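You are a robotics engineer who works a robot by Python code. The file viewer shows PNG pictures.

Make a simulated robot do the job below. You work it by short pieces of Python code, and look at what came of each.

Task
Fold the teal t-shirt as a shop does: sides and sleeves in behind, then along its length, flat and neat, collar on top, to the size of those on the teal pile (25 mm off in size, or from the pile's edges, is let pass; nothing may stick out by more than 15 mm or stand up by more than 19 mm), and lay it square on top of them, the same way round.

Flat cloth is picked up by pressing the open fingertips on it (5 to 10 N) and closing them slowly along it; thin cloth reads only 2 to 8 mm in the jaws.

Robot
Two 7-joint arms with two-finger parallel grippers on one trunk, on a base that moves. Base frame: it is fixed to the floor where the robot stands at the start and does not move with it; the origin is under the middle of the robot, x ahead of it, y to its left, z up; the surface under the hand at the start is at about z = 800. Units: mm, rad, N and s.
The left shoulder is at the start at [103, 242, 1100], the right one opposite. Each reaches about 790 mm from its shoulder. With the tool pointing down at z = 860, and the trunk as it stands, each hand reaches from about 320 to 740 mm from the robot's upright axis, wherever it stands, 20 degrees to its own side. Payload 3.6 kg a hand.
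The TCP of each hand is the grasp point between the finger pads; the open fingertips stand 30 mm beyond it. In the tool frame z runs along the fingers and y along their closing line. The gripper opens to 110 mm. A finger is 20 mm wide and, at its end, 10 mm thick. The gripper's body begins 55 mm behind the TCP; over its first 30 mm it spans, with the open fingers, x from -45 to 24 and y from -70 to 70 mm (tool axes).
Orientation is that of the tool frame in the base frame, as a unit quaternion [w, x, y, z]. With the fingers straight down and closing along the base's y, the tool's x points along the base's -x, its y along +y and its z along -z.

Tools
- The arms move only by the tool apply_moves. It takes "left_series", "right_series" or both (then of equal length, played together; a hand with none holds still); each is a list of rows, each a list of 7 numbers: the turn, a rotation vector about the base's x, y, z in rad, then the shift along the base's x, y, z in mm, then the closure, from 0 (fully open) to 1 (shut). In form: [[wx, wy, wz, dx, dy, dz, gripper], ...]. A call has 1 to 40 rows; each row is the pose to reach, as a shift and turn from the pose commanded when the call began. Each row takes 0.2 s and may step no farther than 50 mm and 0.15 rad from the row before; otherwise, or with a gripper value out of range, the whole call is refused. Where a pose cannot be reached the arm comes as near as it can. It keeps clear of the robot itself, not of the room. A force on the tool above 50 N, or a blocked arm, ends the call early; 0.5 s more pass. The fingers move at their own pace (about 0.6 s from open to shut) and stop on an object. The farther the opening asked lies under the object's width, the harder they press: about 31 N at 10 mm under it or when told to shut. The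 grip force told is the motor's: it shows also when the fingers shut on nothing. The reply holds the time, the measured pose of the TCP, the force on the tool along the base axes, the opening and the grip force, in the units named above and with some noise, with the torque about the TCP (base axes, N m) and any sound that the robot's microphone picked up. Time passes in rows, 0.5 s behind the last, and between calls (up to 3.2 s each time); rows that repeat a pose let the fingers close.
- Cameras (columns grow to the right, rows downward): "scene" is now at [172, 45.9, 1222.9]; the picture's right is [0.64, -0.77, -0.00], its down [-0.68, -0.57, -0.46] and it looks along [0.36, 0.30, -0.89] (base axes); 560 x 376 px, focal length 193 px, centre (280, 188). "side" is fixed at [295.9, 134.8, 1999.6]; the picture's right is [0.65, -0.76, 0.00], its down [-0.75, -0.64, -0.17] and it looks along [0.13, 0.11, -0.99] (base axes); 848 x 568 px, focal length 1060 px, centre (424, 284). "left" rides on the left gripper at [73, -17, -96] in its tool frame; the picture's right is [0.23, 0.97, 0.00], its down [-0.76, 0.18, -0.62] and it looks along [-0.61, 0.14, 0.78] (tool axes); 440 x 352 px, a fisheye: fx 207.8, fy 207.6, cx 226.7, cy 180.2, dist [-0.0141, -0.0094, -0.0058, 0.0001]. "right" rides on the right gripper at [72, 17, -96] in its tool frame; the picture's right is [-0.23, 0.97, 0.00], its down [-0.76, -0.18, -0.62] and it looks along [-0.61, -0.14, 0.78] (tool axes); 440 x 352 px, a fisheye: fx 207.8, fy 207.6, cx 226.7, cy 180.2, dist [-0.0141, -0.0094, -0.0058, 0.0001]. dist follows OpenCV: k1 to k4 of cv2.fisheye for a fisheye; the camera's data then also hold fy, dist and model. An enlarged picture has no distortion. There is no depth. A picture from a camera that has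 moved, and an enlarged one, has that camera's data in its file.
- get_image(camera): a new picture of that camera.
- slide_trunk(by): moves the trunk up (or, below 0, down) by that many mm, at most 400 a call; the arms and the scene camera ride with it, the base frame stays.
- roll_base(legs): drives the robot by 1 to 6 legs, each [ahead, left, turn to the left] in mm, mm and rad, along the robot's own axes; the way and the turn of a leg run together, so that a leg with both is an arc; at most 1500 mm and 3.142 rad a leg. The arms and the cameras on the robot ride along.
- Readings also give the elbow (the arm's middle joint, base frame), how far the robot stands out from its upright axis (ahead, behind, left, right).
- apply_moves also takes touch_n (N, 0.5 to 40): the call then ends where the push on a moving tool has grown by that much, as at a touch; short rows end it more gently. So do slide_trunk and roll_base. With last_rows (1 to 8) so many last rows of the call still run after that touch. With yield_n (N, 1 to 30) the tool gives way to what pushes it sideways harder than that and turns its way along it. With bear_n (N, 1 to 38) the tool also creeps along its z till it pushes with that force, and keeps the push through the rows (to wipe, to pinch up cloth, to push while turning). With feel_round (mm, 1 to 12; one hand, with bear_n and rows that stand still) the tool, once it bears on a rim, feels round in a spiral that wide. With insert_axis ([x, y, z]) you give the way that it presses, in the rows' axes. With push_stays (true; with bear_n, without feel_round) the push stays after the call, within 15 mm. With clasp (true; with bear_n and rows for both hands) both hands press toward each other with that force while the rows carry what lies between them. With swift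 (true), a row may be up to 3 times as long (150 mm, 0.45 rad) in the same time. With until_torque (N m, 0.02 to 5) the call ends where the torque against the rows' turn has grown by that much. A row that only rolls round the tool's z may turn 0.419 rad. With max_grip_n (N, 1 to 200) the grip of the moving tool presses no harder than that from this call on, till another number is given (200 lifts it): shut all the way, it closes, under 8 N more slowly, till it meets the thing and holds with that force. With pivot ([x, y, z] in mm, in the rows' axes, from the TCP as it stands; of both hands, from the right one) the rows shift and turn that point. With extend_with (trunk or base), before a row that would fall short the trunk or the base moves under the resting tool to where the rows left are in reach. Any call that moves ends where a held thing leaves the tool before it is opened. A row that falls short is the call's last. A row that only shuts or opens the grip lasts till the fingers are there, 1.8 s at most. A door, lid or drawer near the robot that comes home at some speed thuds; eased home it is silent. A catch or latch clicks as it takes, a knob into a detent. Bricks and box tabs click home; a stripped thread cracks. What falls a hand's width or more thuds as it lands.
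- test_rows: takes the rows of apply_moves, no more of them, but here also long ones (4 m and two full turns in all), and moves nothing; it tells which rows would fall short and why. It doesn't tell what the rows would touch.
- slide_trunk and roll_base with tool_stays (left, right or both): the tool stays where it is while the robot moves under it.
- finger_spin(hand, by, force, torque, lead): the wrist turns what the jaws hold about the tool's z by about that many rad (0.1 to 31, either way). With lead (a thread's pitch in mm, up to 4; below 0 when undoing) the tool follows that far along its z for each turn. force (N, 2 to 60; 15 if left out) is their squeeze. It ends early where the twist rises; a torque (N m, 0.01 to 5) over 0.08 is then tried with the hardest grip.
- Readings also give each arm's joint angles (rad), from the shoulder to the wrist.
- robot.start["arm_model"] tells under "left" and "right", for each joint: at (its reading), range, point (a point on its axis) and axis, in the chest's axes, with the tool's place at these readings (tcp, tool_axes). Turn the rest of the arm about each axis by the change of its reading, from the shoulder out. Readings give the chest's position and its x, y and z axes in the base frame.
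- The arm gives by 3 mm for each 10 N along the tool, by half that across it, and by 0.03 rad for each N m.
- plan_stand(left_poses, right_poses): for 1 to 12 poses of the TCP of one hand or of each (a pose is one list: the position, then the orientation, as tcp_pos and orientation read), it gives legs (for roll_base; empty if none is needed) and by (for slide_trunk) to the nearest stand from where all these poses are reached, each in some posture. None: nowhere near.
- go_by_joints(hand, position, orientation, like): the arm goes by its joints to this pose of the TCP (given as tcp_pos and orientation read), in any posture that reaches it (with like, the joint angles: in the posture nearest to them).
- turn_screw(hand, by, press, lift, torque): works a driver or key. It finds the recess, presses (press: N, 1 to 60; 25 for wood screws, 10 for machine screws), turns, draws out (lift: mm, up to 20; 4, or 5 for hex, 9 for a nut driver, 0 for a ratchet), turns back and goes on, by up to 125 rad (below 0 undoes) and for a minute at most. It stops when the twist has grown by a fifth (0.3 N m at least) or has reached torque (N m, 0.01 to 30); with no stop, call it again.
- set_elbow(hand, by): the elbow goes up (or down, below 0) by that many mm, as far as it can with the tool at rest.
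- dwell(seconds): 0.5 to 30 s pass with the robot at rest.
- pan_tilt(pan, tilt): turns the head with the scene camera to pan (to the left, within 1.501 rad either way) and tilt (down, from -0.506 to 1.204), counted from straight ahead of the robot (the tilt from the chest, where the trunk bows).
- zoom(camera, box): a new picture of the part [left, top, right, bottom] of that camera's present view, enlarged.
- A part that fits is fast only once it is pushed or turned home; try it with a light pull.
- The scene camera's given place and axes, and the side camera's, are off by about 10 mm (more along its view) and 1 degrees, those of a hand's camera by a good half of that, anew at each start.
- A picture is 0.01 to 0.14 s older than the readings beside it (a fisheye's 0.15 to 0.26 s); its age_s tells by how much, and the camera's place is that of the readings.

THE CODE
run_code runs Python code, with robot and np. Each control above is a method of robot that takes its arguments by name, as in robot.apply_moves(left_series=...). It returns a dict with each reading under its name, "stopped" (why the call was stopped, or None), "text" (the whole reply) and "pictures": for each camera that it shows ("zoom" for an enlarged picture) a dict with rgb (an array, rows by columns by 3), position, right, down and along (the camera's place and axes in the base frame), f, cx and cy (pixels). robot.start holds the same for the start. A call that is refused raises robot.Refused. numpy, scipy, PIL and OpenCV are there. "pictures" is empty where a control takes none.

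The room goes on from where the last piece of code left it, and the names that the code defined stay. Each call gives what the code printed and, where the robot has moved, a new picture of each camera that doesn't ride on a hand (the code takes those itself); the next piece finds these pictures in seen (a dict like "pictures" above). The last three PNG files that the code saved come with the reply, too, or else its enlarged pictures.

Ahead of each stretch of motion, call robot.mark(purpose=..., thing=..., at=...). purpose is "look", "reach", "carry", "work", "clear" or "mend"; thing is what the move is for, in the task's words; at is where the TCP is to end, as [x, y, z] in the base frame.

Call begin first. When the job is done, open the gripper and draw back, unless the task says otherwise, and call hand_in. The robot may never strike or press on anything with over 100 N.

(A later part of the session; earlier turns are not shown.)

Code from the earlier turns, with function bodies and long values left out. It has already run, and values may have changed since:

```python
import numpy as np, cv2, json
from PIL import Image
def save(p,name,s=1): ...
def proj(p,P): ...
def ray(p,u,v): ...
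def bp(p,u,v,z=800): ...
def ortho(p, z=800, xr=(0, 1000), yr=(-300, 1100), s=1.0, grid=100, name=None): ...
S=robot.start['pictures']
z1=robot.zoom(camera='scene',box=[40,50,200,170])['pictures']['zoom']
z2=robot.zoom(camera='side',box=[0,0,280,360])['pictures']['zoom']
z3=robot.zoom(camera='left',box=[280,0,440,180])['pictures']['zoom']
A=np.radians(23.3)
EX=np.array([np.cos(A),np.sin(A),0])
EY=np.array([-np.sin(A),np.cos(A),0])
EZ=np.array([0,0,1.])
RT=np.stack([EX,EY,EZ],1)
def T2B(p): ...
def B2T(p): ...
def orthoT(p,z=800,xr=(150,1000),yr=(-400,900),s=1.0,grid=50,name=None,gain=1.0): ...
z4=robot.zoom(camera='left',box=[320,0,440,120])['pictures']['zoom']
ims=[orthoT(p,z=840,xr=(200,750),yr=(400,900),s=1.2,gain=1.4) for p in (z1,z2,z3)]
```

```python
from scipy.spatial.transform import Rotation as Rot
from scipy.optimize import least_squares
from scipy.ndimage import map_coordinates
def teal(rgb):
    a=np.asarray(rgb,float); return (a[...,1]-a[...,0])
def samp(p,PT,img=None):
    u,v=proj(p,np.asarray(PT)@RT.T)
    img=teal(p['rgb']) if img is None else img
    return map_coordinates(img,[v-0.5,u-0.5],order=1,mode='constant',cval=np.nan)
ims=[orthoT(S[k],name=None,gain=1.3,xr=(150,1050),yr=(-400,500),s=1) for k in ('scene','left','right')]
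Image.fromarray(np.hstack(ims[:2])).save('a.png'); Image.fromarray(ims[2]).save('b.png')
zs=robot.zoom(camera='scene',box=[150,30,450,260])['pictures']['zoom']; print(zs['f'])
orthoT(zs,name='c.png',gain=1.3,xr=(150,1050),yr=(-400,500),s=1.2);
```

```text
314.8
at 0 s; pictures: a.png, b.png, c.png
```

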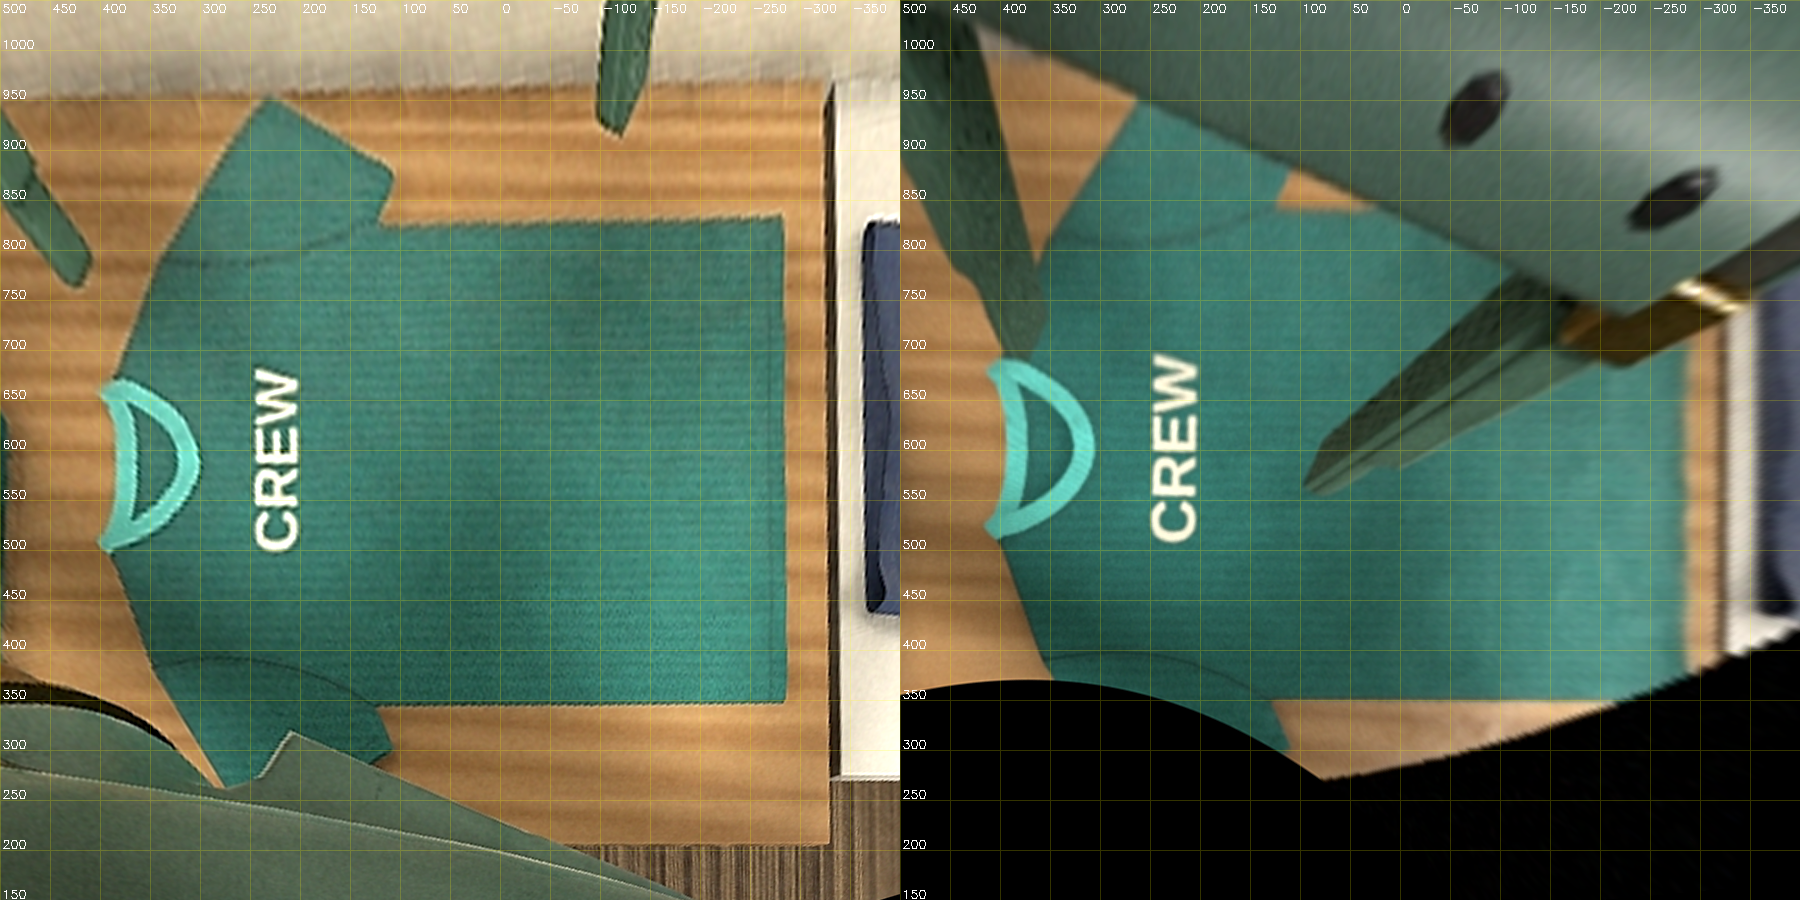

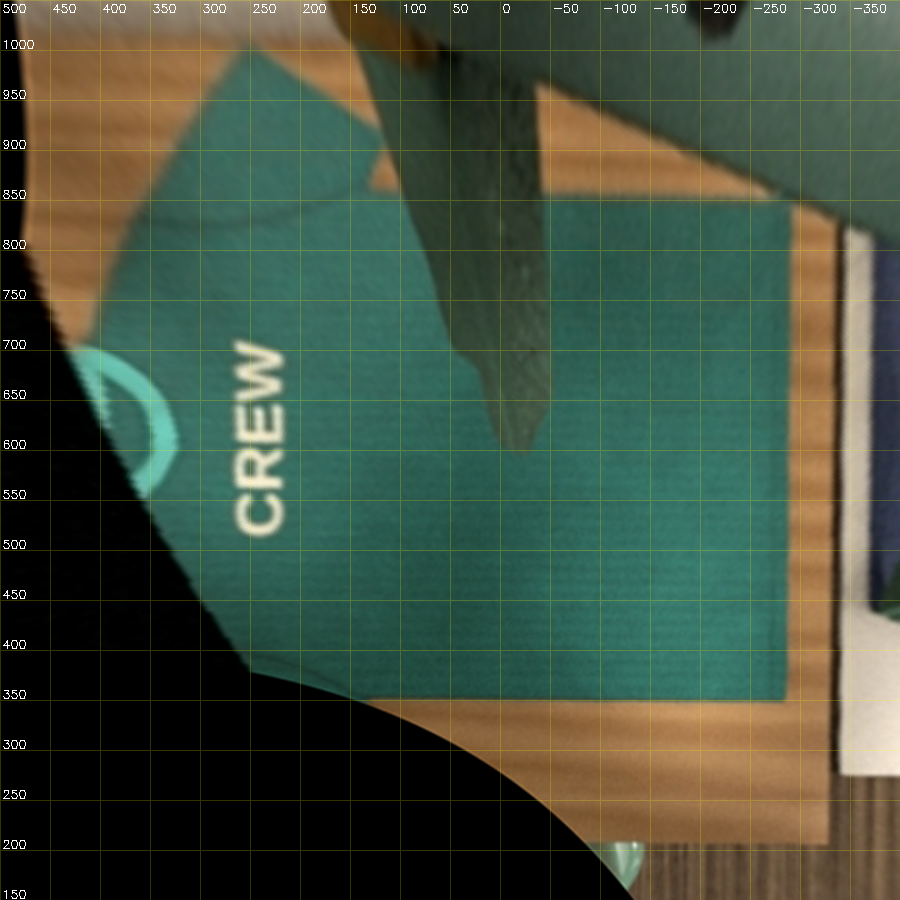

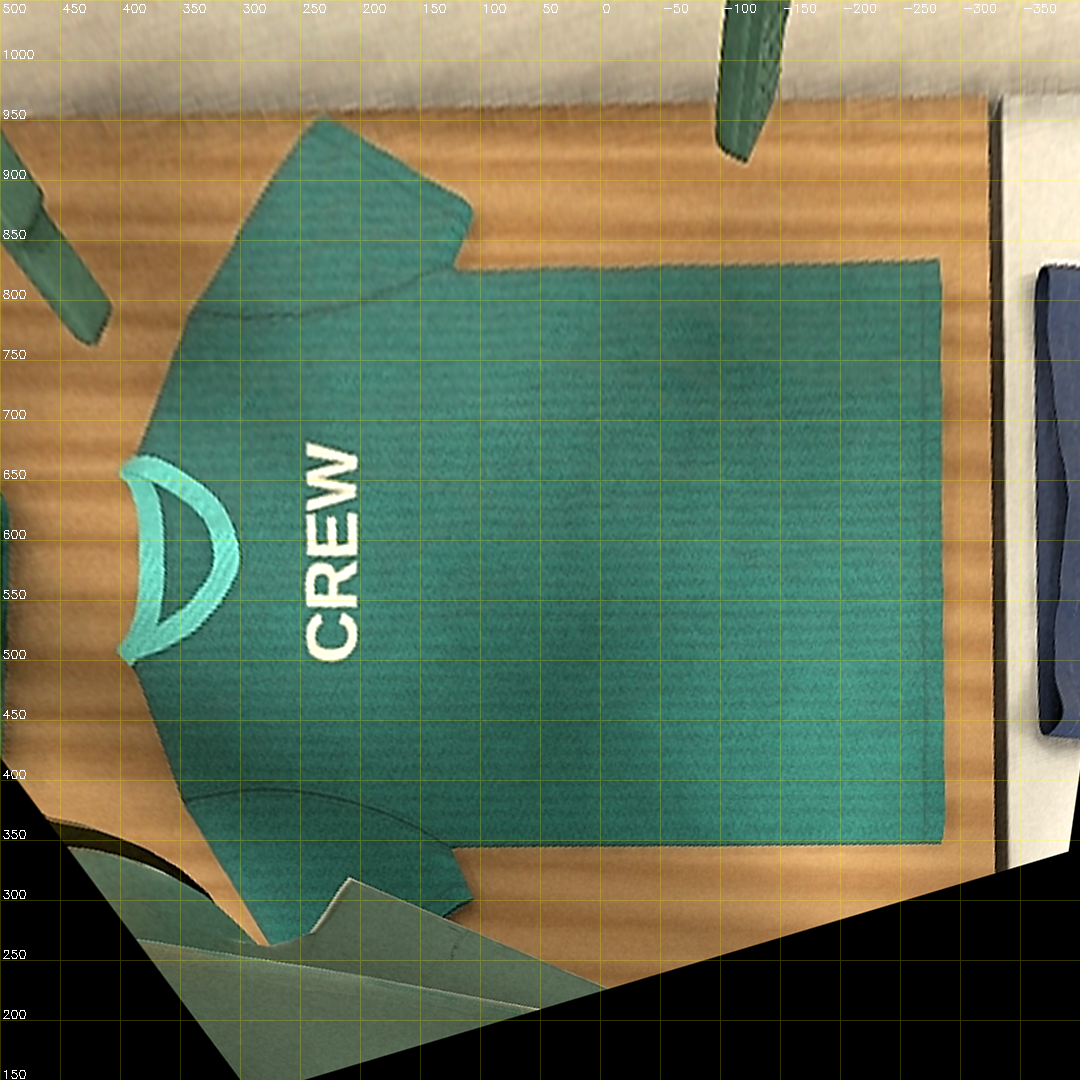

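```python
def edge_pts(p,a,b,z=800,n=25,w=28,sign=1):
    a=np.array(a,float);b=np.array(b,float); t=(b-a)/np.linalg.norm(b-a); nn=np.array([-t[1],t[0]])*sign # outward
    out=[]; img=cv2.GaussianBlur(teal(p['rgb']),(0,0),0.7); R_=np.asarray(p['rgb'],float)
    ratio=cv2.GaussianBlur((R_[...,1]-R_[...,0])/(R_[...,1]+R_[...,0]+1),(0,0),0.6)
    for s in np.linspace(0,1,n):
        d=np.arange(-w,w+.1,0.5); P=a+(b-a)*s+d[:,None]*nn
        P3=np.c_[P,np.full(len(P),z)]
        v=samp(p,P3,img); r=samp(p,P3,ratio)
        if np.isnan(v).any(): continue
        if np.median(r[:10])<0.25 or np.median(r[-10:])>-0.08: continue
        th=(np.median(v[:16])+np.median(v[-16:]))/2
        i=np.where((v[:-1]>th)&(v[1:]<=th))[0]
        if len(i)!=1: continue
        i=i[0]; f=(v[i]-th)/(v[i]-v[i+1]); Q=P3[i]+(P3[i+1]-P3[i])*f
        out.append([float(x) for x in proj(p,T2B(Q))])
    return np.array(out).reshape(-1,2)
E={'near':((345,-270),(345,90),1),'far':((840,-270),(840,90),-1),'hem':((370,-285),(810,-285),-1),
   'shn':((392,358),(485,394),1),'shf':((700,397),(790,363),1),'sln':((240,268),(365,350),1),'slf':((820,345),(930,270),1),
   'cuf':((950,215),(900,135),1),'cun':((280,125),(230,210),1)}
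obs={}
for c in S:
    for k,(a,b,sg) in E.items():
        q=edge_pts(S[c],a,b,sign=sg,w=28 if k in('near','far','hem') else 32)
        if len(q)>=3: obs[c,k]=q
print({k:len(v) for k,v in obs.items()})
# text + collar centroids
def blob(p,z=800):
    im=orthoT(p,z=z,xr=(470,740),yr=(180,290),s=2,grid=0).astype(float)
    m=np.clip((im[...,0]-np.median(im[...,0]))/(np.percentile(im[...,0],97)-np.median(im[...,0])),0,1)>0.5
    rr,cc=np.nonzero(m); X=740-(rr+.5)/2; Y=290-(cc+.5)/2
    return np.percentile(X,[.3,99.7]),np.percentile(Y,[1,99])
for c in S: print(c,blob(S[c]))
```

```text
{('scene', 'near'): 25, ('scene', 'far'): 14, ('scene', 'hem'): 23, ('scene', 'shn'): 25, ('scene', 'sln'): 5, ('scene', 'cuf'): 8, ('right', 'near'): 23, ('right', 'far'): 13, ('right', 'hem'): 25, ('right', 'shf'): 25, ('right', 'cuf'): 9, ('left', 'near'): 19, ('left', 'hem'): 14, ('left', 'shn'): 25, ('left', 'shf'): 5, ('left', 'slf'): 25, ('side', 'near'): 13, ('side', 'far'): 25, ('side', 'hem'): 18, ('side', 'shn'): 23, ('side', 'shf'): 20, ('side', 'sln'): 23, ('side', 'cun'): 23}
scene (array([500.75, 678.25]), array([203.75, 243.75]))
right (array([515.75, 706.25]), array([218.25, 263.75]))
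left (array([509.25, 693.25]), array([204.75, 246.75]))
side (array([494.75, 676.75]), array([209.25, 287.75]))
at 0 s; pictures: none, as the robot has not moved
```

```python
def corr(p,c):
    # c: 3 shift + 3 rot in the camera's own axes
    Rm=np.stack([p['right'],p['down'],p['along']],1)
    U,_,Vt=np.linalg.svd(Rm); Rm=U@Vt
    R2=Rm@Rot.from_rotvec(c[3:]).as_matrix()
    q=dict(p); q['position']=p['position']+Rm@c[:3]; q['right'],q['down'],q['along']=R2.T
    return q
def bpT(p,uv,z):
    return np.array([B2T(bp(p,u,v,z)) for u,v in uv])
# text marks as pseudo edges
for c in S:
    (x0,x1),(y0,y1)=blob(S[c]); px=lambda X,Y:[float(t) for t in proj(S[c],T2B([X,Y,800]))]
    obs[c,'tx0']=np.array([px(x0,y0+20)]*3); obs[c,'tx1']=np.array([px(x1,y0+40)]*3); obs[c,'ty0']=np.array([px((x0+x1)/2,y0)]*3)
E2=dict(E); E2['tx0']=((500,200),(500,250),1);E2['tx1']=((685,200),(685,250),1);E2['ty0']=((500,207),(690,207),1)
cams=list(S); keys=list(E2)
sig={'scene':[6,6,9,.012,.012,.012],'side':[6,6,12,.012,.012,.012],'left':[4.5,4.5,5,.008,.008,.008],'right':[4.5,4.5,5,.008,.008,.008]}
def unpack(x):
    return {c:x[6*i:6*i+6]*np.array(sig[c]) for i,c in enumerate(cams)},x[24],{k:x[25+2*i:27+2*i] for i,k in enumerate(keys)}
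def res(x):
    C,z,Ls=unpack(x); r=list(x[:24])+[(z-801)/8]
    for (c,k),uv in obs.items():
        P=bpT(corr(S[c],C[c]),uv,z)[:,:2]; a,b,_=E2[k]; a=np.array(a,float);b=np.array(b,float); t=(b-a)/np.linalg.norm(b-a); n=np.array([-t[1],t[0]])
        s=(P-(a+b)/2)@t/100; r+=list(((P-a)@n-Ls[k][0]-Ls[k][1]*s)/(2.0 if c!='side' else 1.2))
    for k in('tx0','tx1','ty0'): r.append(Ls[k][1]/1.)
    return np.array(r)
x0=np.zeros(25+2*len(keys)); x0[24]=800
sol=least_squares(res,x0,loss='soft_l1')
C,z0,Ls=unpack(sol.x); print(z0,{c:np.round(v,4) for c,v in C.items()}); print(np.sqrt(np.mean(res(sol.x)[25:]**2)))
def line(k):
    a,b,_=E2[k]; a=np.array(a,float);b=np.array(b,float); Ln=np.linalg.norm(b-a); t=(b-a)/Ln; n=np.array([-t[1],t[0]])
    return a+n*(Ls[k][0]-Ls[k][1]*Ln/200), b+n*(Ls[k][0]+Ls[k][1]*Ln/200)
for k in keys: print(k,np.round(line(k),1).tolist())
ims=[orthoT(corr(S[k],C[k]),z=z0,gain=1.3,xr=(150,1050),yr=(-400,500),s=1) for k in ('side','scene')]
Image.fromarray(np.hstack(ims)).save('a.png')
ims=[orthoT(corr(p,C[c]),z=842,xr=(250,750),yr=(450,850),s=1.5,gain=1.4) for p,c in ((z1,'scene'),(z2,'side'),(z3,'left'))]
Image.fromarray(np.hstack(ims)).save('b.png')
```

```text
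824.276987048251 {'scene': array([-8.9200e-01, -8.6026e+00, -2.1805e+00,  9.6000e-03,  1.0000e-04,
        3.1000e-03]), 'right': array([ 1.3326e+00, -7.3531e+00,  2.2796e+00, -9.3000e-03,  2.5000e-03,
       -1.0200e-02]), 'left': array([-8.0141e+00, -3.5720e-01, -2.2366e+00,  2.3000e-03, -1.6000e-02,
       -3.8000e-03]), 'side': array([-1.25500e-01, -1.10330e+00,  4.40689e+01,  3.20000e-03,
        5.00000e-03,  6.20000e-03])}
2.1876404346165024
near [[348.2, -270.0], [348.6, 90.0]]
far [[818.2, -270.0], [818.7, 90.0]]
hem [[370.0, -272.0], [810.0, -272.9]]
shn [[397.9, 342.8], [492.0, 375.9]]
shf [[690.0, 370.5], [780.3, 337.3]]
sln [[249.2, 254.0], [376.5, 332.5]]
slf [[800.4, 316.3], [911.6, 243.0]]
cuf [[940.2, 221.1], [891.2, 140.5]]
cun [[288.4, 129.9], [235.8, 213.4]]
tx0 [[499.4, 200.0], [499.4, 250.0]]
tx1 [[672.2, 200.0], [672.2, 250.0]]
ty0 [[500.0, 196.8], [690.0, 196.8]]
at 0 s; pictures: a.png, b.png
```

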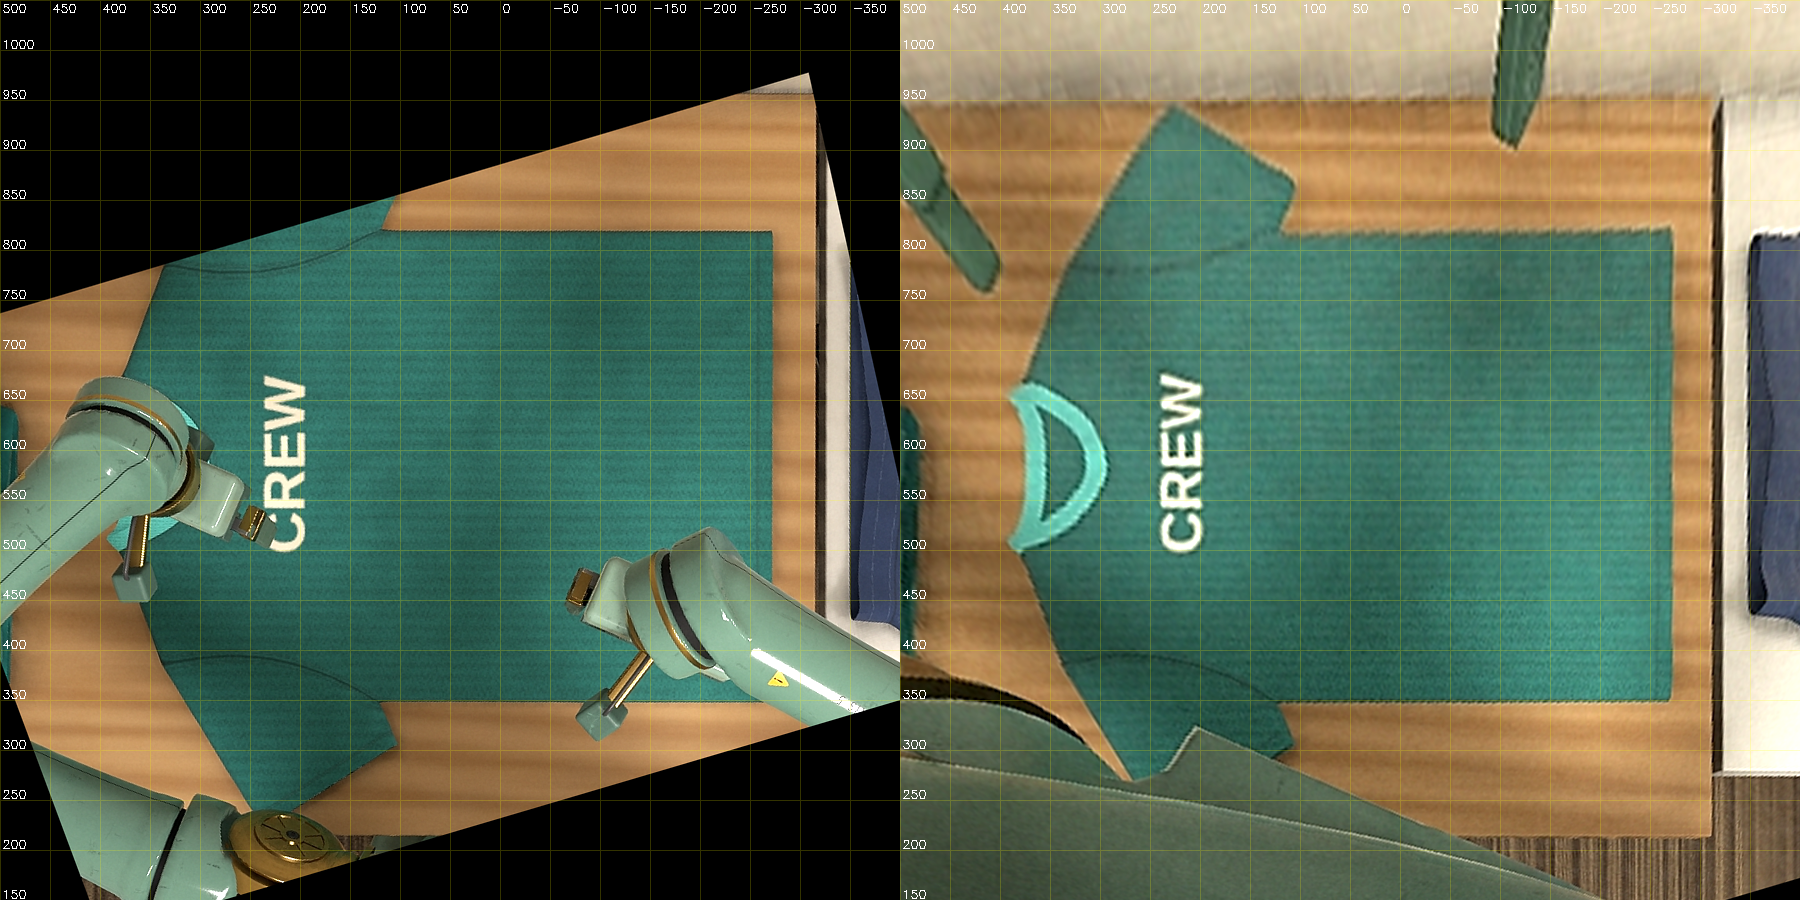

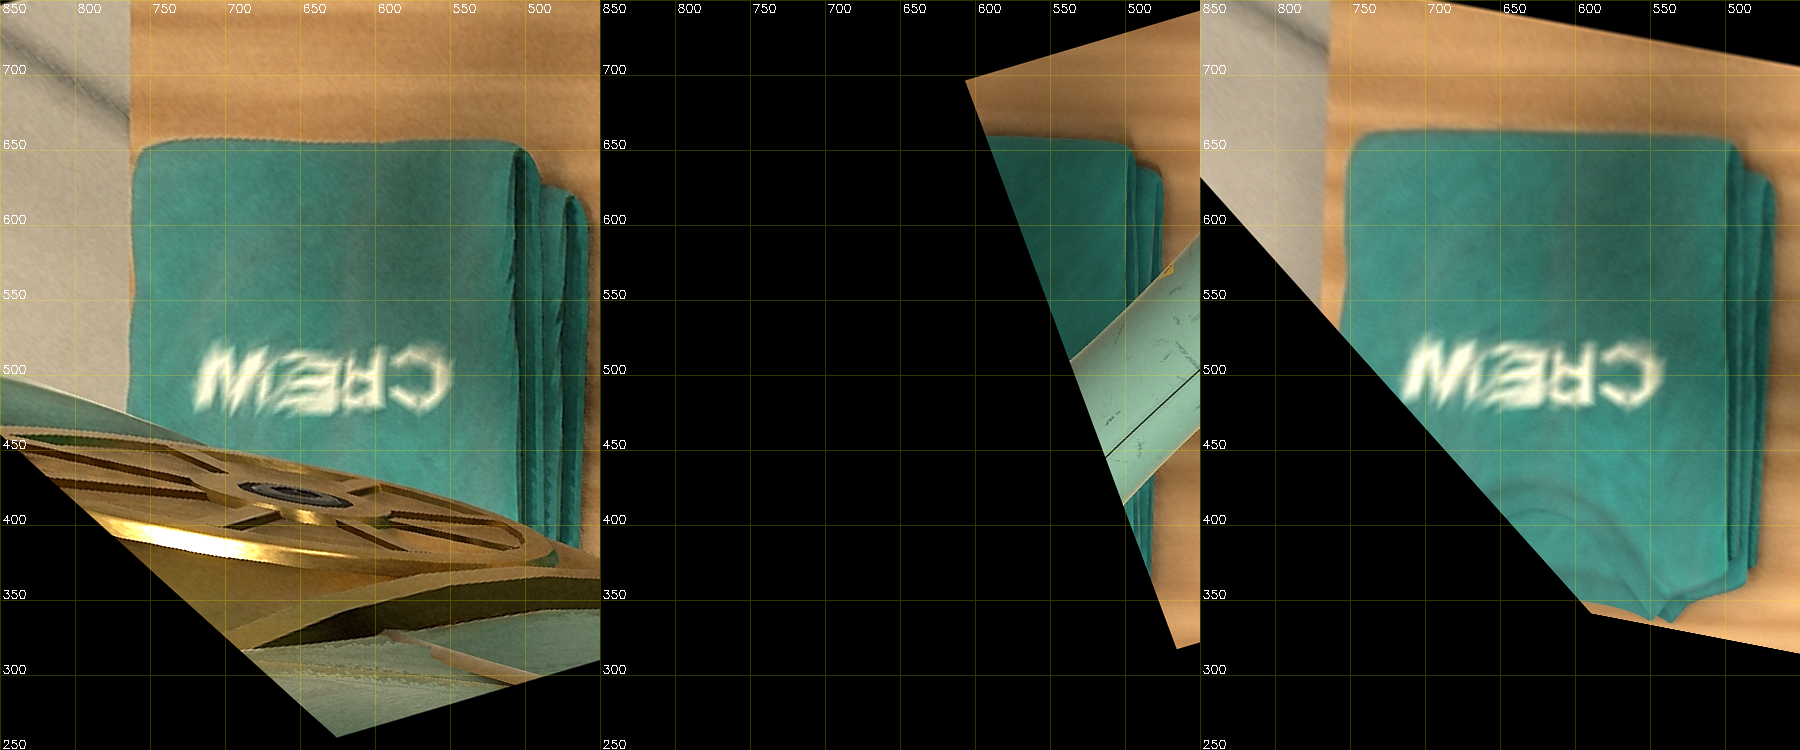

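```python
def res_parts(x):
    C,z,Ls=unpack(x); out={}
    for (c,k),uv in obs.items():
        pc=corr(S[c],C[c]); a,b,_=E2[k]; a=np.array(a,float);b=np.array(b,float); t=(b-a)/np.linalg.norm(b-a); n=np.array([-t[1],t[0]])
        P=bpT(pc,uv,z)[:,:2]; s=(P-(a+b)/2)@t/100; d=((P-a)@n-Ls[k][0]-Ls[k][1]*s)
        out[c,k]=d*1200/(pc['position'][2]-z)*(S[c]['position'][2]-800)/1200
    return out
def res(x):
    C,z,Ls=unpack(x); r=list(x[:24])+[(z-802)/8]
    for (c,k),d in res_parts(x).items(): r+=list(d/(2.5 if c!='side' else 1.5))
    for k in('tx0','tx1','ty0'): r.append(Ls[k][1]/1.)
    return np.array(r)
sol=least_squares(res,x0,loss='soft_l1')
C,z0,Ls=unpack(sol.x); print(z0,{c:np.round(v,4) for c,v in C.items()})
for k,d in res_parts(sol.x).items(): print(k,round(d.mean(),1),round(d.std(),1))
for k in keys: print(k,np.round(line(k),1).tolist())
```

```text
804.8701290186842 {'scene': array([ 1.3790e-01, -1.6136e+00, -8.4179e+00,  9.6000e-03,  1.1000e-03,
        2.2000e-03]), 'right': array([-2.8694e+00, -2.8565e+00,  2.4594e+00, -9.5000e-03,  1.1000e-03,
       -1.1600e-02]), 'left': array([ 1.505e+00,  5.919e-01, -1.727e-01,  1.400e-03, -1.120e-02,
       -3.900e-03]), 'side': array([ 0.3735, -2.5065,  3.1338,  0.0071,  0.0065,  0.0048])}
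('scene', 'near') 0.1 0.3
('scene', 'far') 0.2 0.7
('scene', 'hem') -0.0 0.5
('scene', 'shn') -0.2 0.2
('scene', 'sln') 0.0 1.0
('scene', 'cuf') 0.1 0.5
('right', 'near') -0.1 0.2
('right', 'far') 0.2 0.5
('right', 'hem') -0.1 0.5
('right', 'shf') -0.1 0.7
('right', 'cuf') -0.1 0.2
('left', 'near') -0.1 0.7
('left', 'hem') 0.1 1.0
('left', 'shn') -0.1 0.4
('left', 'shf') 5.1 5.6
('left', 'slf') -0.0 0.1
('side', 'near') -0.0 0.2
('side', 'far') -0.1 0.1
('side', 'hem') 0.1 0.2
('side', 'shn') 1.9 12.1
('side', 'shf') -0.1 0.1
('side', 'sln') -0.0 0.1
('side', 'cun') -0.0 0.1
('scene', 'tx0') -0.5 0.0
('scene', 'tx1') -0.9 0.0
('scene', 'ty0') 3.0 0.0
('right', 'tx0') 0.6 0.0
('right', 'tx1') -2.9 0.0
('right', 'ty0') 2.9 0.0
('left', 'tx0') 0.3 0.0
('left', 'tx1') 1.3 0.0
('left', 'ty0') -1.6 0.0
('side', 'tx0') -0.1 0.0
('side', 'tx1') 0.6 0.0
('side', 'ty0') -1.1 0.0
near [[349.1, -270.0], [349.1, 90.0]]
far [[845.1, -270.0], [845.0, 90.0]]
hem [[370.0, -289.7], [810.0, -290.5]]
shn [[393.1, 355.2], [487.1, 388.5]]
shf [[698.0, 391.8], [788.4, 358.6]]
sln [[243.1, 263.2], [370.2, 342.0]]
slf [[815.4, 338.2], [926.7, 265.2]]
cuf [[959.7, 208.9], [910.5, 128.4]]
cun [[288.1, 129.8], [235.4, 213.2]]
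tx0 [[507.9, 200.0], [507.9, 250.0]]
tx1 [[690.2, 200.0], [690.2, 250.0]]
ty0 [[500.0, 204.3], [690.0, 204.3]]
at 0 s; pictures: none, as the robot has not moved
```

```python
def textbox(p,z,xr,yr):
    im=orthoT(p,z=z,xr=xr,yr=yr,s=2,grid=0).astype(float)
    m=np.clip((im[...,0]-np.median(im[...,0]))/(np.percentile(im[...,0],97)-np.median(im[...,0])),0,1)>0.5
    rr,cc=np.nonzero(m); X=xr[1]-(rr+.5)/2; Y=yr[1]-(cc+.5)/2
    return np.round([X.mean(),Y.mean(),*np.percentile(Y,[.5,99.5])],1)
for z in (830,840,850,860):
    print(z,textbox(corr(z1,C['scene']),z,(470,560),(520,745)),textbox(corr(z3,C['left']),z,(460,560),(520,745)))
ims=[orthoT(corr(p,C[c]),z=848,xr=(250,750),yr=(450,850),s=1.5,gain=1.4) for p,c in ((z1,'scene'),(z2,'side'),(z3,'left'))]
Image.fromarray(np.hstack(ims)).save('b.png')
ims=[orthoT(corr(S[k],C[k]),z=z0,gain=1.3,xr=(150,1050),yr=(-400,500),s=1) for k in ('side','scene')]
Image.fromarray(np.hstack(ims)).save('a.png')
```

```text
830 [497.9 662.6 569.2 739.8] [505.3 662.3 567.2 742.2]
840 [489.9 645.4 554.2 720.8] [503.2 649.8 558.2 727.2]
850 [485.6 631.7 539.2 744.2] [501.  637.4 548.8 712.2]
860 [497.  668.7 524.2 744.8] [501.6 631.8 539.2 744.2]
at 0 s; pictures: b.png, a.png
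```

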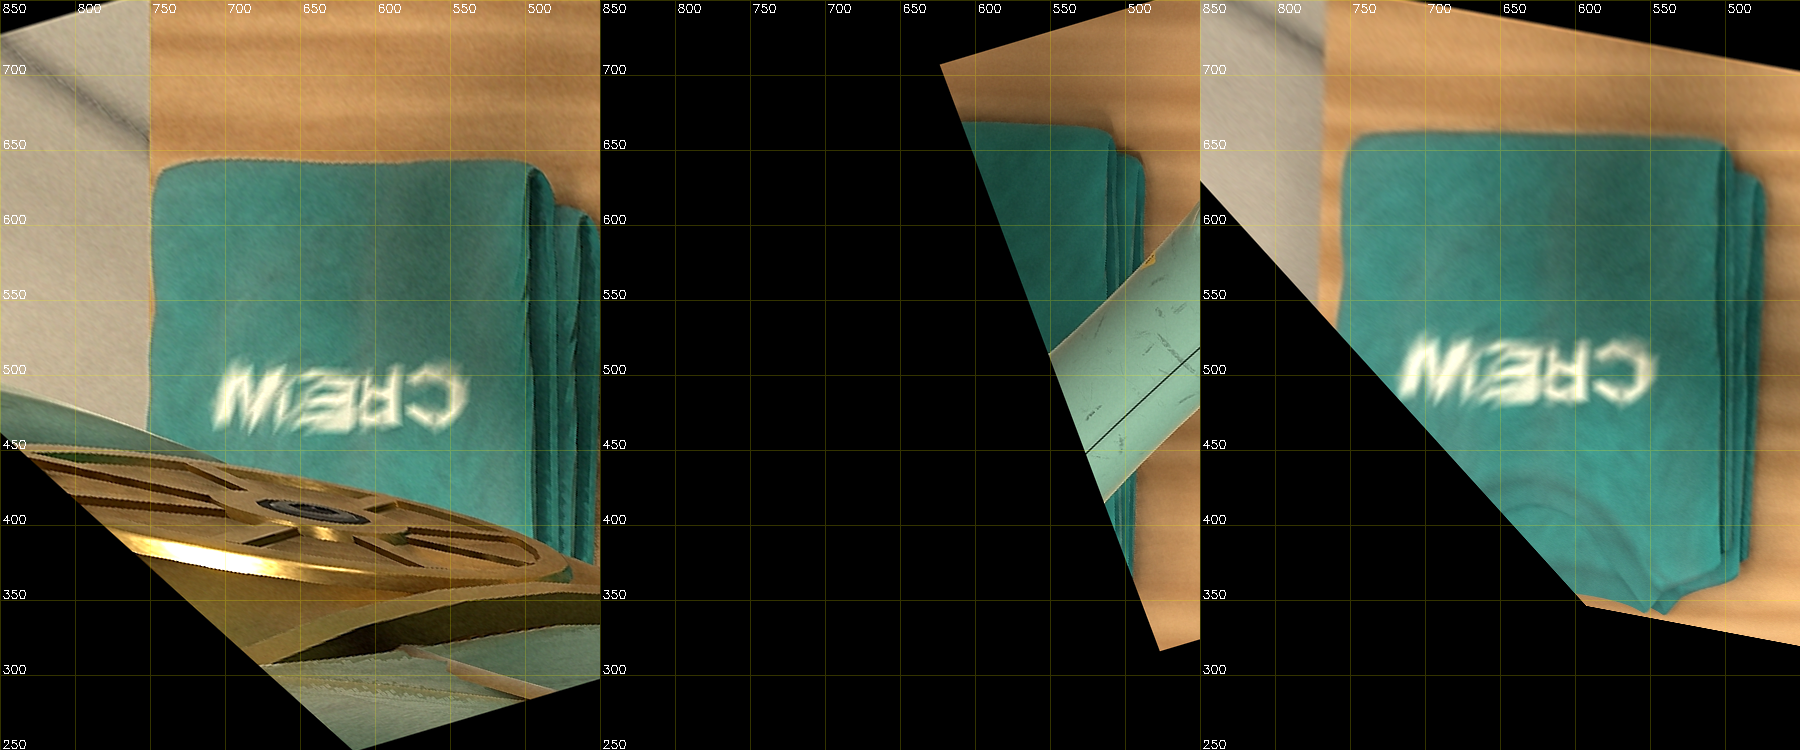

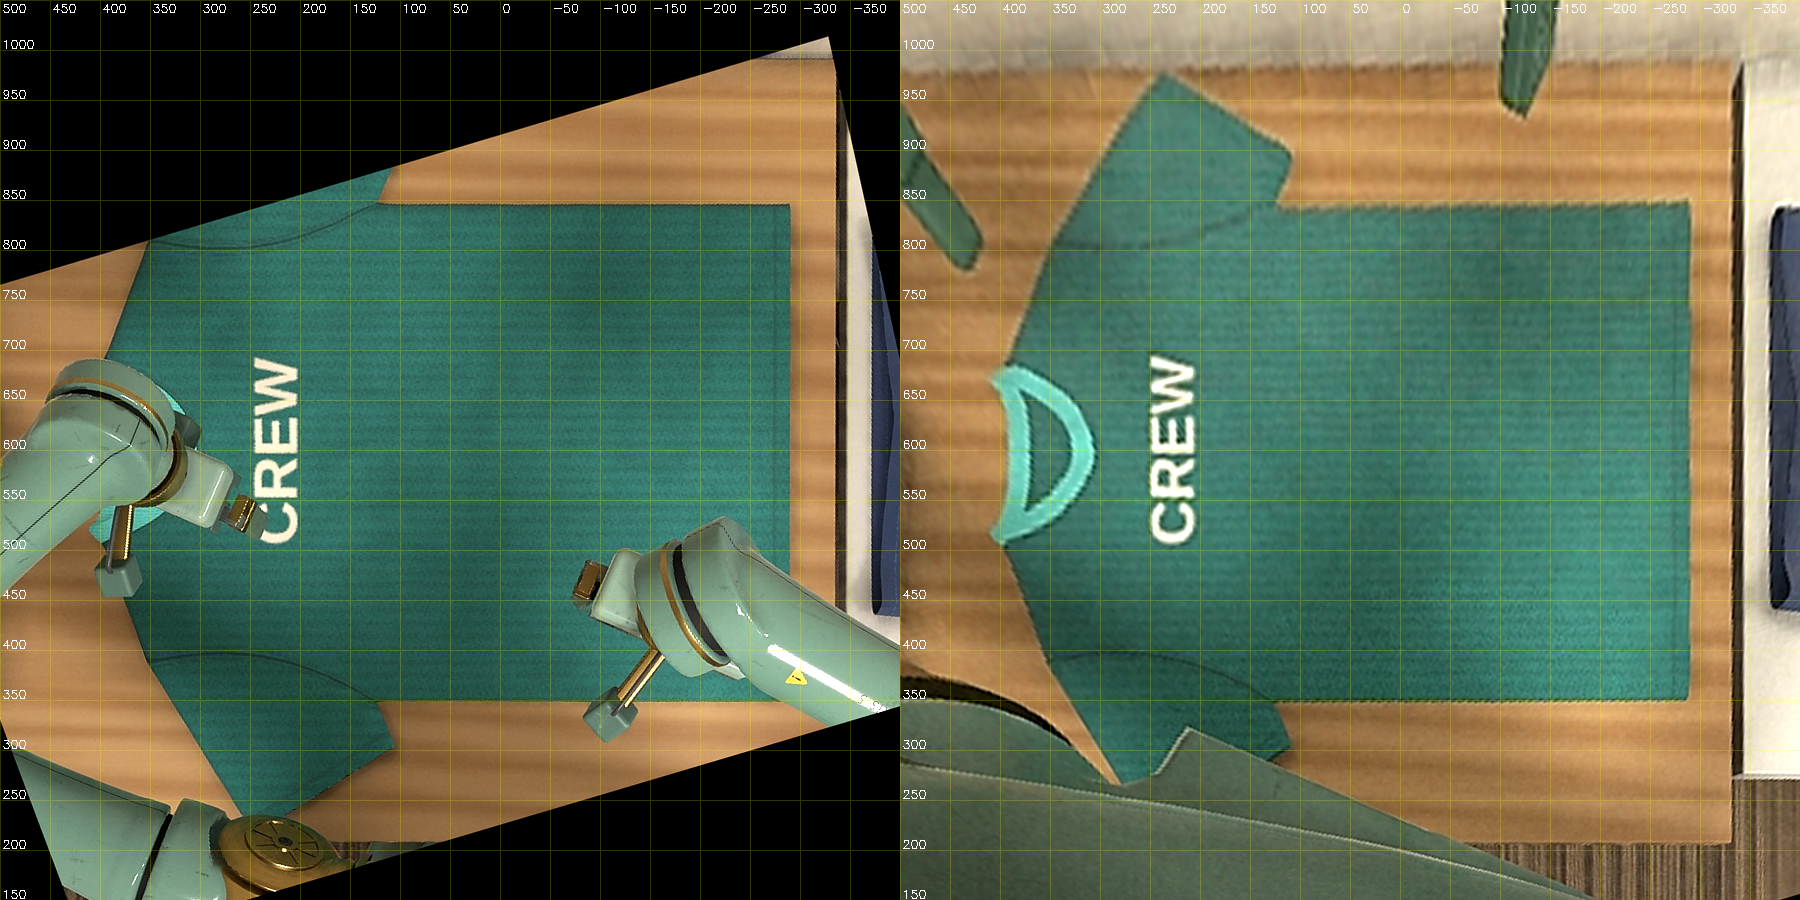

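```python
AM=robot.start['arm_model']
def q2R(q): return Rot.from_quat([q[1],q[2],q[3],q[0]]).as_matrix()
def R2q(R): q=Rot.from_matrix(R).as_quat(); return [q[3],q[0],q[1],q[2]]
R0=np.diag([-1.,1,-1])
def toolR(yaw,tiltY=0,tiltX=0):
    # in table axes: yaw about z, then tilt about table Y and X ; returns base-frame matrix
    return RT@Rot.from_rotvec([tiltX,0,0]).as_matrix()@Rot.from_rotvec([0,tiltY,0]).as_matrix()@Rot.from_rotvec([0,0,yaw]).as_matrix()@R0
def pose(pT,R): return [float(v) for v in T2B(pT)]+[float(v) for v in R2q(R)]
def rod(a,t):
    K=np.array([[0,-a[2],a[1]],[a[2],0,-a[0]],[-a[1],a[0],0]]); return np.eye(3)+np.sin(t)*K+(1-np.cos(t))*K@K
def fk(h,q,full=False):
    m=AM[h]; R=np.eye(3); t=np.zeros(3); pts=[];axs=[]
    for i in range(7):
        a=np.array(m['axis'][i]); a=a/np.linalg.norm(a); p=np.array(m['point'][i])
        pts.append(R@p+t); axs.append(R@a)
        Ri=rod(a,q[i]-m['at'][i]); t=t+R@(p-Ri@p); R=R@Ri
    P=R@np.array(m['tcp'])+t; Rt=R@np.array(m['tool_axes']).T
    return (P,Rt,np.array(pts),np.array(axs)) if full else (P,Rt)
st=robot.start
Rc=np.array(st['chest axes']).T; pc=np.array(st['chest position'])
for h in('left','right'):
    P,Rt,pts,axs=fk(h,st[h+'_joint angles'],True); print(Rc@P+pc,np.round(Rc@Rt,2).tolist()); print(np.round(pts@Rc.T+pc))
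for yl,yr in((np.pi/2,-np.pi/2),(-np.pi/2,np.pi/2)):
  for X in (729,):
    Lp=[pose((X,365,835),toolR(yl)),pose((465,365,1110),toolR(yl)),pose((465,365,835),toolR(yl)),pose((X,365,1110),toolR(yl))]
    Rp=[pose((X,-272,835),toolR(yr)),pose((465,-272,1110),toolR(yr)),pose((465,-272,835),toolR(yr)),pose((X,-272,1110),toolR(yr))]
    r=robot.plan_stand(left_poses=Lp,right_poses=Rp); print({k:v for k,v in r.items() if k!='pictures'})
    r=robot.plan_stand(left_poses=Lp[:3],right_poses=Rp[:3]); print({k:v for k,v in r.items() if k!='pictures'})
```

```text
[ 364.0441871   440.65481831 1043.94938738] [[-1.0, 0.0, -0.01], [0.0, 1.0, 0.0], [0.01, 0.0, -1.0]]
[[ 103.  174. 1100.]
 [ 103.  242. 1100.]
 [  96.  334. 1115.]
 [ 108.  549. 1160.]
 [ 198.  532. 1190.]
 [ 365.  440. 1234.]
 [ 365.  440. 1179.]]
[ 410.6987747    47.89506998 1127.08939737] [[-1.0, 0.0, -0.0], [0.0, 1.0, 0.0], [0.0, 0.0, -1.0]]
[[ 103. -174. 1100.]
 [ 103. -242. 1100.]
 [ 178. -248. 1155.]
 [ 356. -235. 1285.]
 [ 389. -147. 1307.]
 [ 411.   47. 1317.]
 [ 411.   47. 1262.]]
{'stopped': None, 'text': 'legs: None\nby: None', 'legs': None, 'by': None}
{'stopped': None, 'text': 'legs: None\nby: None', 'legs': None, 'by': None}
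{'stopped': None, 'text': 'legs: None\nby: None', 'legs': None, 'by': None}
{'stopped': None, 'text': 'legs: None\nby: None', 'legs': None, 'by': None}
at 0 s; pictures: scene, side
```

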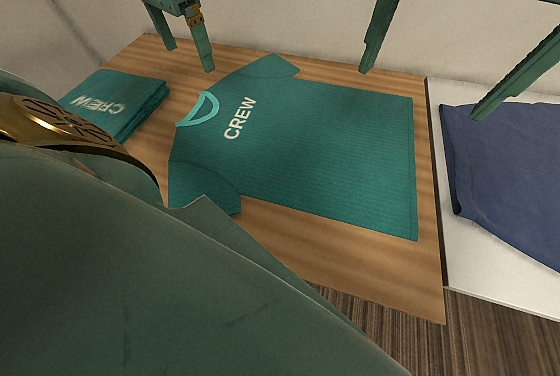

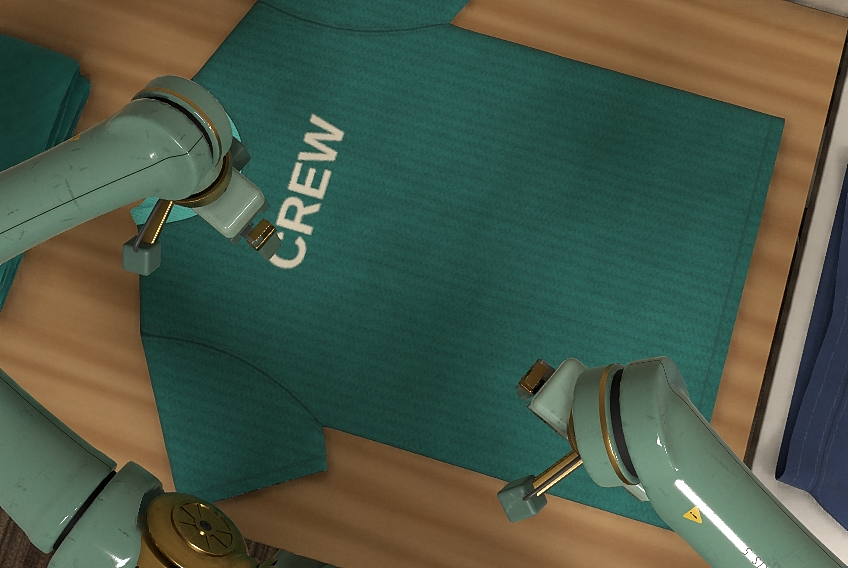

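```python
def ik(h,P,R,q0,iters=80,qref=None):
    rg=np.array(AM[h]['range']); q=np.array(q0,float)
    for it in range(iters):
        p,Rt,pts,axs=fk(h,q,True)
        e=np.r_[(P-p)/200,Rot.from_matrix(R@Rt.T).as_rotvec()]
        if np.linalg.norm(e)<2e-4: break
        J=np.r_[np.cross(axs,p-pts).T/200,axs.T]
        mid=rg.mean(1); half=(rg[:,1]-rg[:,0])/2; u=(q-mid)/half
        W=1/(1+8*u**8)
        Jw=J*W; dq=W*(Jw.T@np.linalg.solve(Jw@Jw.T+0.003*np.eye(6),e))
        dq*=min(1,0.4/np.abs(dq).max()); q=np.clip(q+dq,rg[:,0]+.03,rg[:,1]-.03)
    p,Rt=fk(h,q); return q,np.linalg.norm(P-p),np.linalg.norm(Rot.from_matrix(R@Rt.T).as_rotvec())
Rch=Rot.from_rotvec([0,0.2334,0]).as_matrix()
def chest(xT,yT,hd=0,dz=0,dx=0):
    Rb=RT@Rot.from_rotvec([0,0,hd]).as_matrix()
    return T2B([xT,yT,0])+Rb@np.array([85.3+dx,0,1104.6+dz]),Rb@Rch
rng=np.random.default_rng(0)
def reach(h,pT,R,ch,n=6):
    pc,Rc=ch; P=Rc.T@(T2B(pT)-pc); Rr=Rc.T@R; rg=np.array(AM[h]['range']); best=None
    for i in range(n):
        q0=np.array(AM[h]['at']) if i==0 else rg[:,0]+(rg[:,1]-rg[:,0])*rng.uniform(.15,.85,7)
        q,ep,er=ik(h,P,Rr,q0)
        if best is None or ep+200*er<best[1]+200*best[2]: best=(q,ep,er)
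        if ep<1 and er<.005: break
    return best
for bx in (0,40,80,120):
    ch=chest(bx,46)
    for yl in (np.pi/2,-np.pi/2):
        print(bx,round(yl,2),[ (round(reach('left',p,toolR(yl),ch)[1])) for p in ((729,365,835),(465,365,1110),(465,365,835),(729,365,1110))], np.round(reach('left',(729,365,835),toolR(yl),ch)[0],2))
for X in (729,680,620,560):
  for yl,yr in((np.pi/2,-np.pi/2),(-np.pi/2,np.pi/2)):
    r=robot.plan_stand(left_poses=[pose((X,365,835),toolR(yl))],right_poses=[pose((X,-272,835),toolR(yr))]); print(X,yl,r['text'])
```

```text
0 1.57 [17, 0, 0, 31] [ 1.76  0.18 -2.53  0.19 -1.07  1.53 -2.08]
0 -1.57 [17, 0, 0, 31] [1.73 0.04 2.1  0.19 0.61 1.58 0.89]
40 1.57 [0, 1, 0, 11] [ 1.49 -0.04  0.76  0.52  1.74  2.02 -2.56]
40 -1.57 [0, 1, 0, 11] [ 1.63  0.38 -1.38  0.52 -2.33  1.8   1.14]
80 1.57 [0, 0, 0, 0] [ 1.44  0.57 -1.07  0.99 -2.66  2.02 -1.91]
80 -1.57 [0, 0, 0, 49] [ 2.05  0.45 -2.51  0.99  2.64 -1.25 -0.98]
120 1.57 [0, 14, 0, 0] [-1.04  2.54  0.73  1.28  2.39 -1.23  2.34]
120 -1.57 [0, 0, 0, 0] [ 1.11  0.49 -0.48  1.28  1.73 -2.53 -0.29]
729 1.5707963267948966 legs: None
by: None
729 -1.5707963267948966 legs: None
by: None
680 1.5707963267948966 legs: [[75.0, 150.0, 0.0], [0.0, 0.0, 0.262]]
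by: 100.0
680 -1.5707963267948966 legs: [[75.0, 150.0, 0.0], [0.0, 0.0, 0.262]]
by: 100.0
620 1.5707963267948966 legs: [[75.0, 150.0, 0.0], [0.0, 0.0, 0.524]]
by: 100.0
620 -1.5707963267948966 legs: [[75.0, 150.0, 0.0], [0.0, 0.0, 0.524]]
by: 100.0
560 1.5707963267948966 legs: [[0.0, 75.0, 0.0], [0.0, 0.0, 0.262]]
by: 0.0
560 -1.5707963267948966 legs: [[0.0, 75.0, 0.0], [0.0, 0.0, 0.262]]
by: 0.0
at 0 s; pictures: scene, side
```

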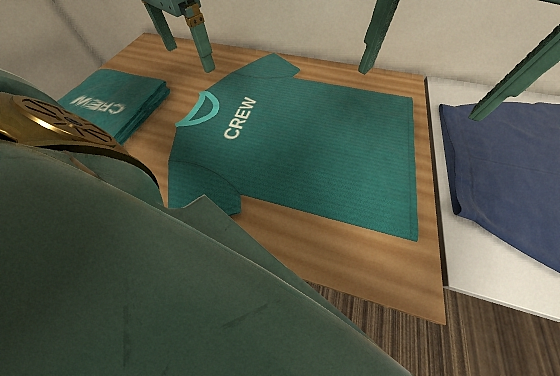

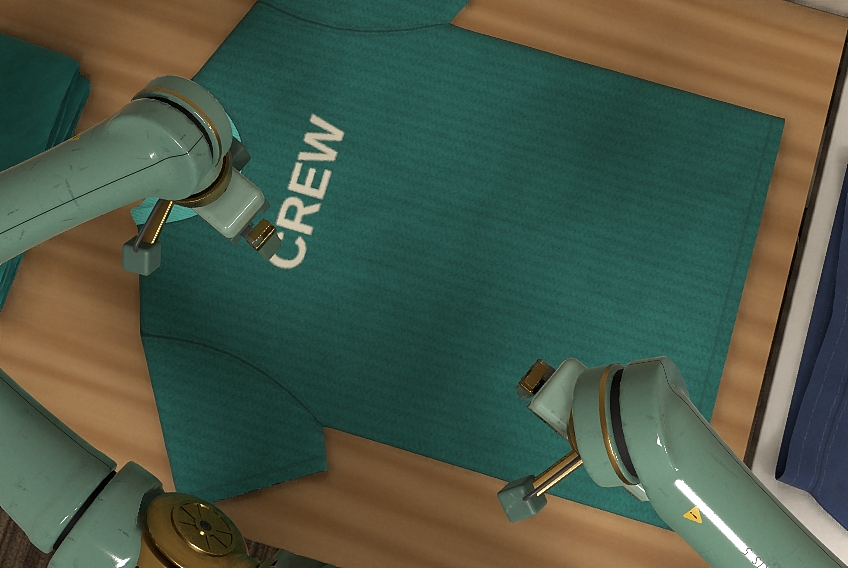

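```python
from scipy.spatial.transform import Slerp
from scipy.interpolate import PchipInterpolator
state={k:v for k,v in robot.start.items() if k not in('pictures','arm_model')}
def upd(r):
    for k,v in r.items():
        if k not in('pictures',): state[k]=v
    return r
def cur(h): return np.array(state[h+'_tcp_pos'],float),q2R(state[h+'_orientation'])
def show(r=None):
    if r is not None: upd(r); print('stopped:',r.get('stopped'))
    for h in('left','right'):
        p,R=cur(h); Rr=RT.T@R
        print(h,'T',np.round(B2T(p),1),'z-axis',np.round(Rr[:,2],2),'y-axis',np.round(Rr[:,1],2),'F(T)',np.round(B2T(state[h+'_ft_force']),1),'w',state[h+'_grip_width'],'gf',state[h+'_finger_force'],'q',np.round(state[h+'_joint angles'],2).tolist())
    print('base',state['robot x, y, heading'],'chest',state['chest position'],'t',state['clock'])
def G(w): return float(np.clip(1-w/110,0,1))
def mkrows(p0,R0_,Ps,Rs,Gs):
    return [[*map(float,Rot.from_matrix(R@R0_.T).as_rotvec()),*map(float,P-p0),float(g)] for P,R,g in zip(Ps,Rs,Gs)]
def ease(n,a=0.25):
    # trapezoid speed profile, n rows
    t=(np.arange(n)+.5)/n; v=np.minimum(1,np.minimum(t,1-t)/a+0.15); s=np.cumsum(v); return s/s[-1]
def path(start,wps,n,ts=None,a=0.25):
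    # start=(p_base,R,g); wps=[(p_base,R,g)]
    al=[start]+list(wps); P=np.array([w[0] for w in al]); g=np.array([w[2] for w in al])
    if ts is None:
        d=[max(np.linalg.norm(P[i+1]-P[i]),300*np.linalg.norm(Rot.from_matrix(al[i+1][1]@al[i][1].T).as_rotvec()),1) for i in range(len(al)-1)]
        ts=np.r_[0,np.cumsum(d)]; ts=ts/ts[-1]
    s=np.clip(ease(n,a),0,1)
    Ps=PchipInterpolator(ts,P)(s) if len(al)>2 else P[0]+s[:,None]*(P[1]-P[0])
    Rs=Slerp(ts,Rot.from_matrix([w[1] for w in al]))(s).as_matrix(); Gs=np.interp(s,ts,g)
    return Ps,Rs,Gs
def steps(rows):
    r=np.array([[0]*6+[0]]+rows); dp=np.linalg.norm(np.diff(r[:,3:6],axis=0),axis=1).max()
    Rr=Rot.from_rotvec(r[:,:3]); dr=(Rr[1:]*Rr[:-1].inv()).magnitude().max(); return round(dp,1),round(dr,3)
# test in the robot's own axes as it will stand (at table (0,42), square)
BX,BY=0,42
def V(pT): return np.array([pT[0]-BX-1.5,pT[1]-BY,pT[2]])
def VR(*a): return RT.T@toolR(*a)
for h,Y,yaws in(('left',358,(-np.pi/2,np.pi/2)),('right',-274,(np.pi/2,-np.pi/2))):
  for yaw in yaws:
    p0,R0h=cur(h)
    w=[((465,Y,900),0),((465,Y,835),0),((530,Y,980),0),((600,Y,1110),0),((470,Y,980),-.3),((345,Y,845),-.6),((400,Y,920),-.3),((605,Y,900),0),((605,Y,835),0),((470,Y,980),0),((340,Y,1110),0),((470,Y,980),.3),((600,Y,845),.6)]
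    rows=mkrows(p0,R0h,[V(a) for a,b in w],[VR(yaw,b) for a,b in w],[.5]*len(w))
    r=robot.test_rows(**{h+'_series':rows}); print(h,yaw,r['text'])
```

```text
left -1.5707963267948966 left hand would fall short: row 6, 7, 11, 13 (row 6: joint 4 at its end (1 is at the shoulder); short by 103.0 mm and 0.192 rad; the last pose is in reach with the trunk moved by -150.0 mm; with extend_with the robot looks for a place from which the rows are in reach)
left 1.5707963267948966 left hand would fall short: row 6, 7, 11, 13 (row 6: joint 7 at its end (1 is at the shoulder); short by 125.0 mm and 0.227 rad; the last pose is in reach with the trunk moved by -150.0 mm; with extend_with the robot looks for a place from which the rows are in reach)
right 1.5707963267948966 right hand would fall short: row 1, 2, 3, 4, 5, 6, 7, 8, 9, 10, 11, 12, 13 (row 1: joint 7 at its end (1 is at the shoulder); short by 242.0 mm and 0.89 rad; the last pose is in reach with the trunk moved by -150.0 mm; with extend_with the robot looks for a place from which the rows are in reach)
right -1.5707963267948966 right hand would fall short: row 6, 7, 13 (row 6: joint 4 at its end (1 is at the shoulder); short by 103.0 mm and 0.192 rad; the last pose is in reach with the trunk moved by -150.0 mm; with extend_with the robot looks for a place from which the rows are in reach)
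at 0 s; pictures: scene, side
```

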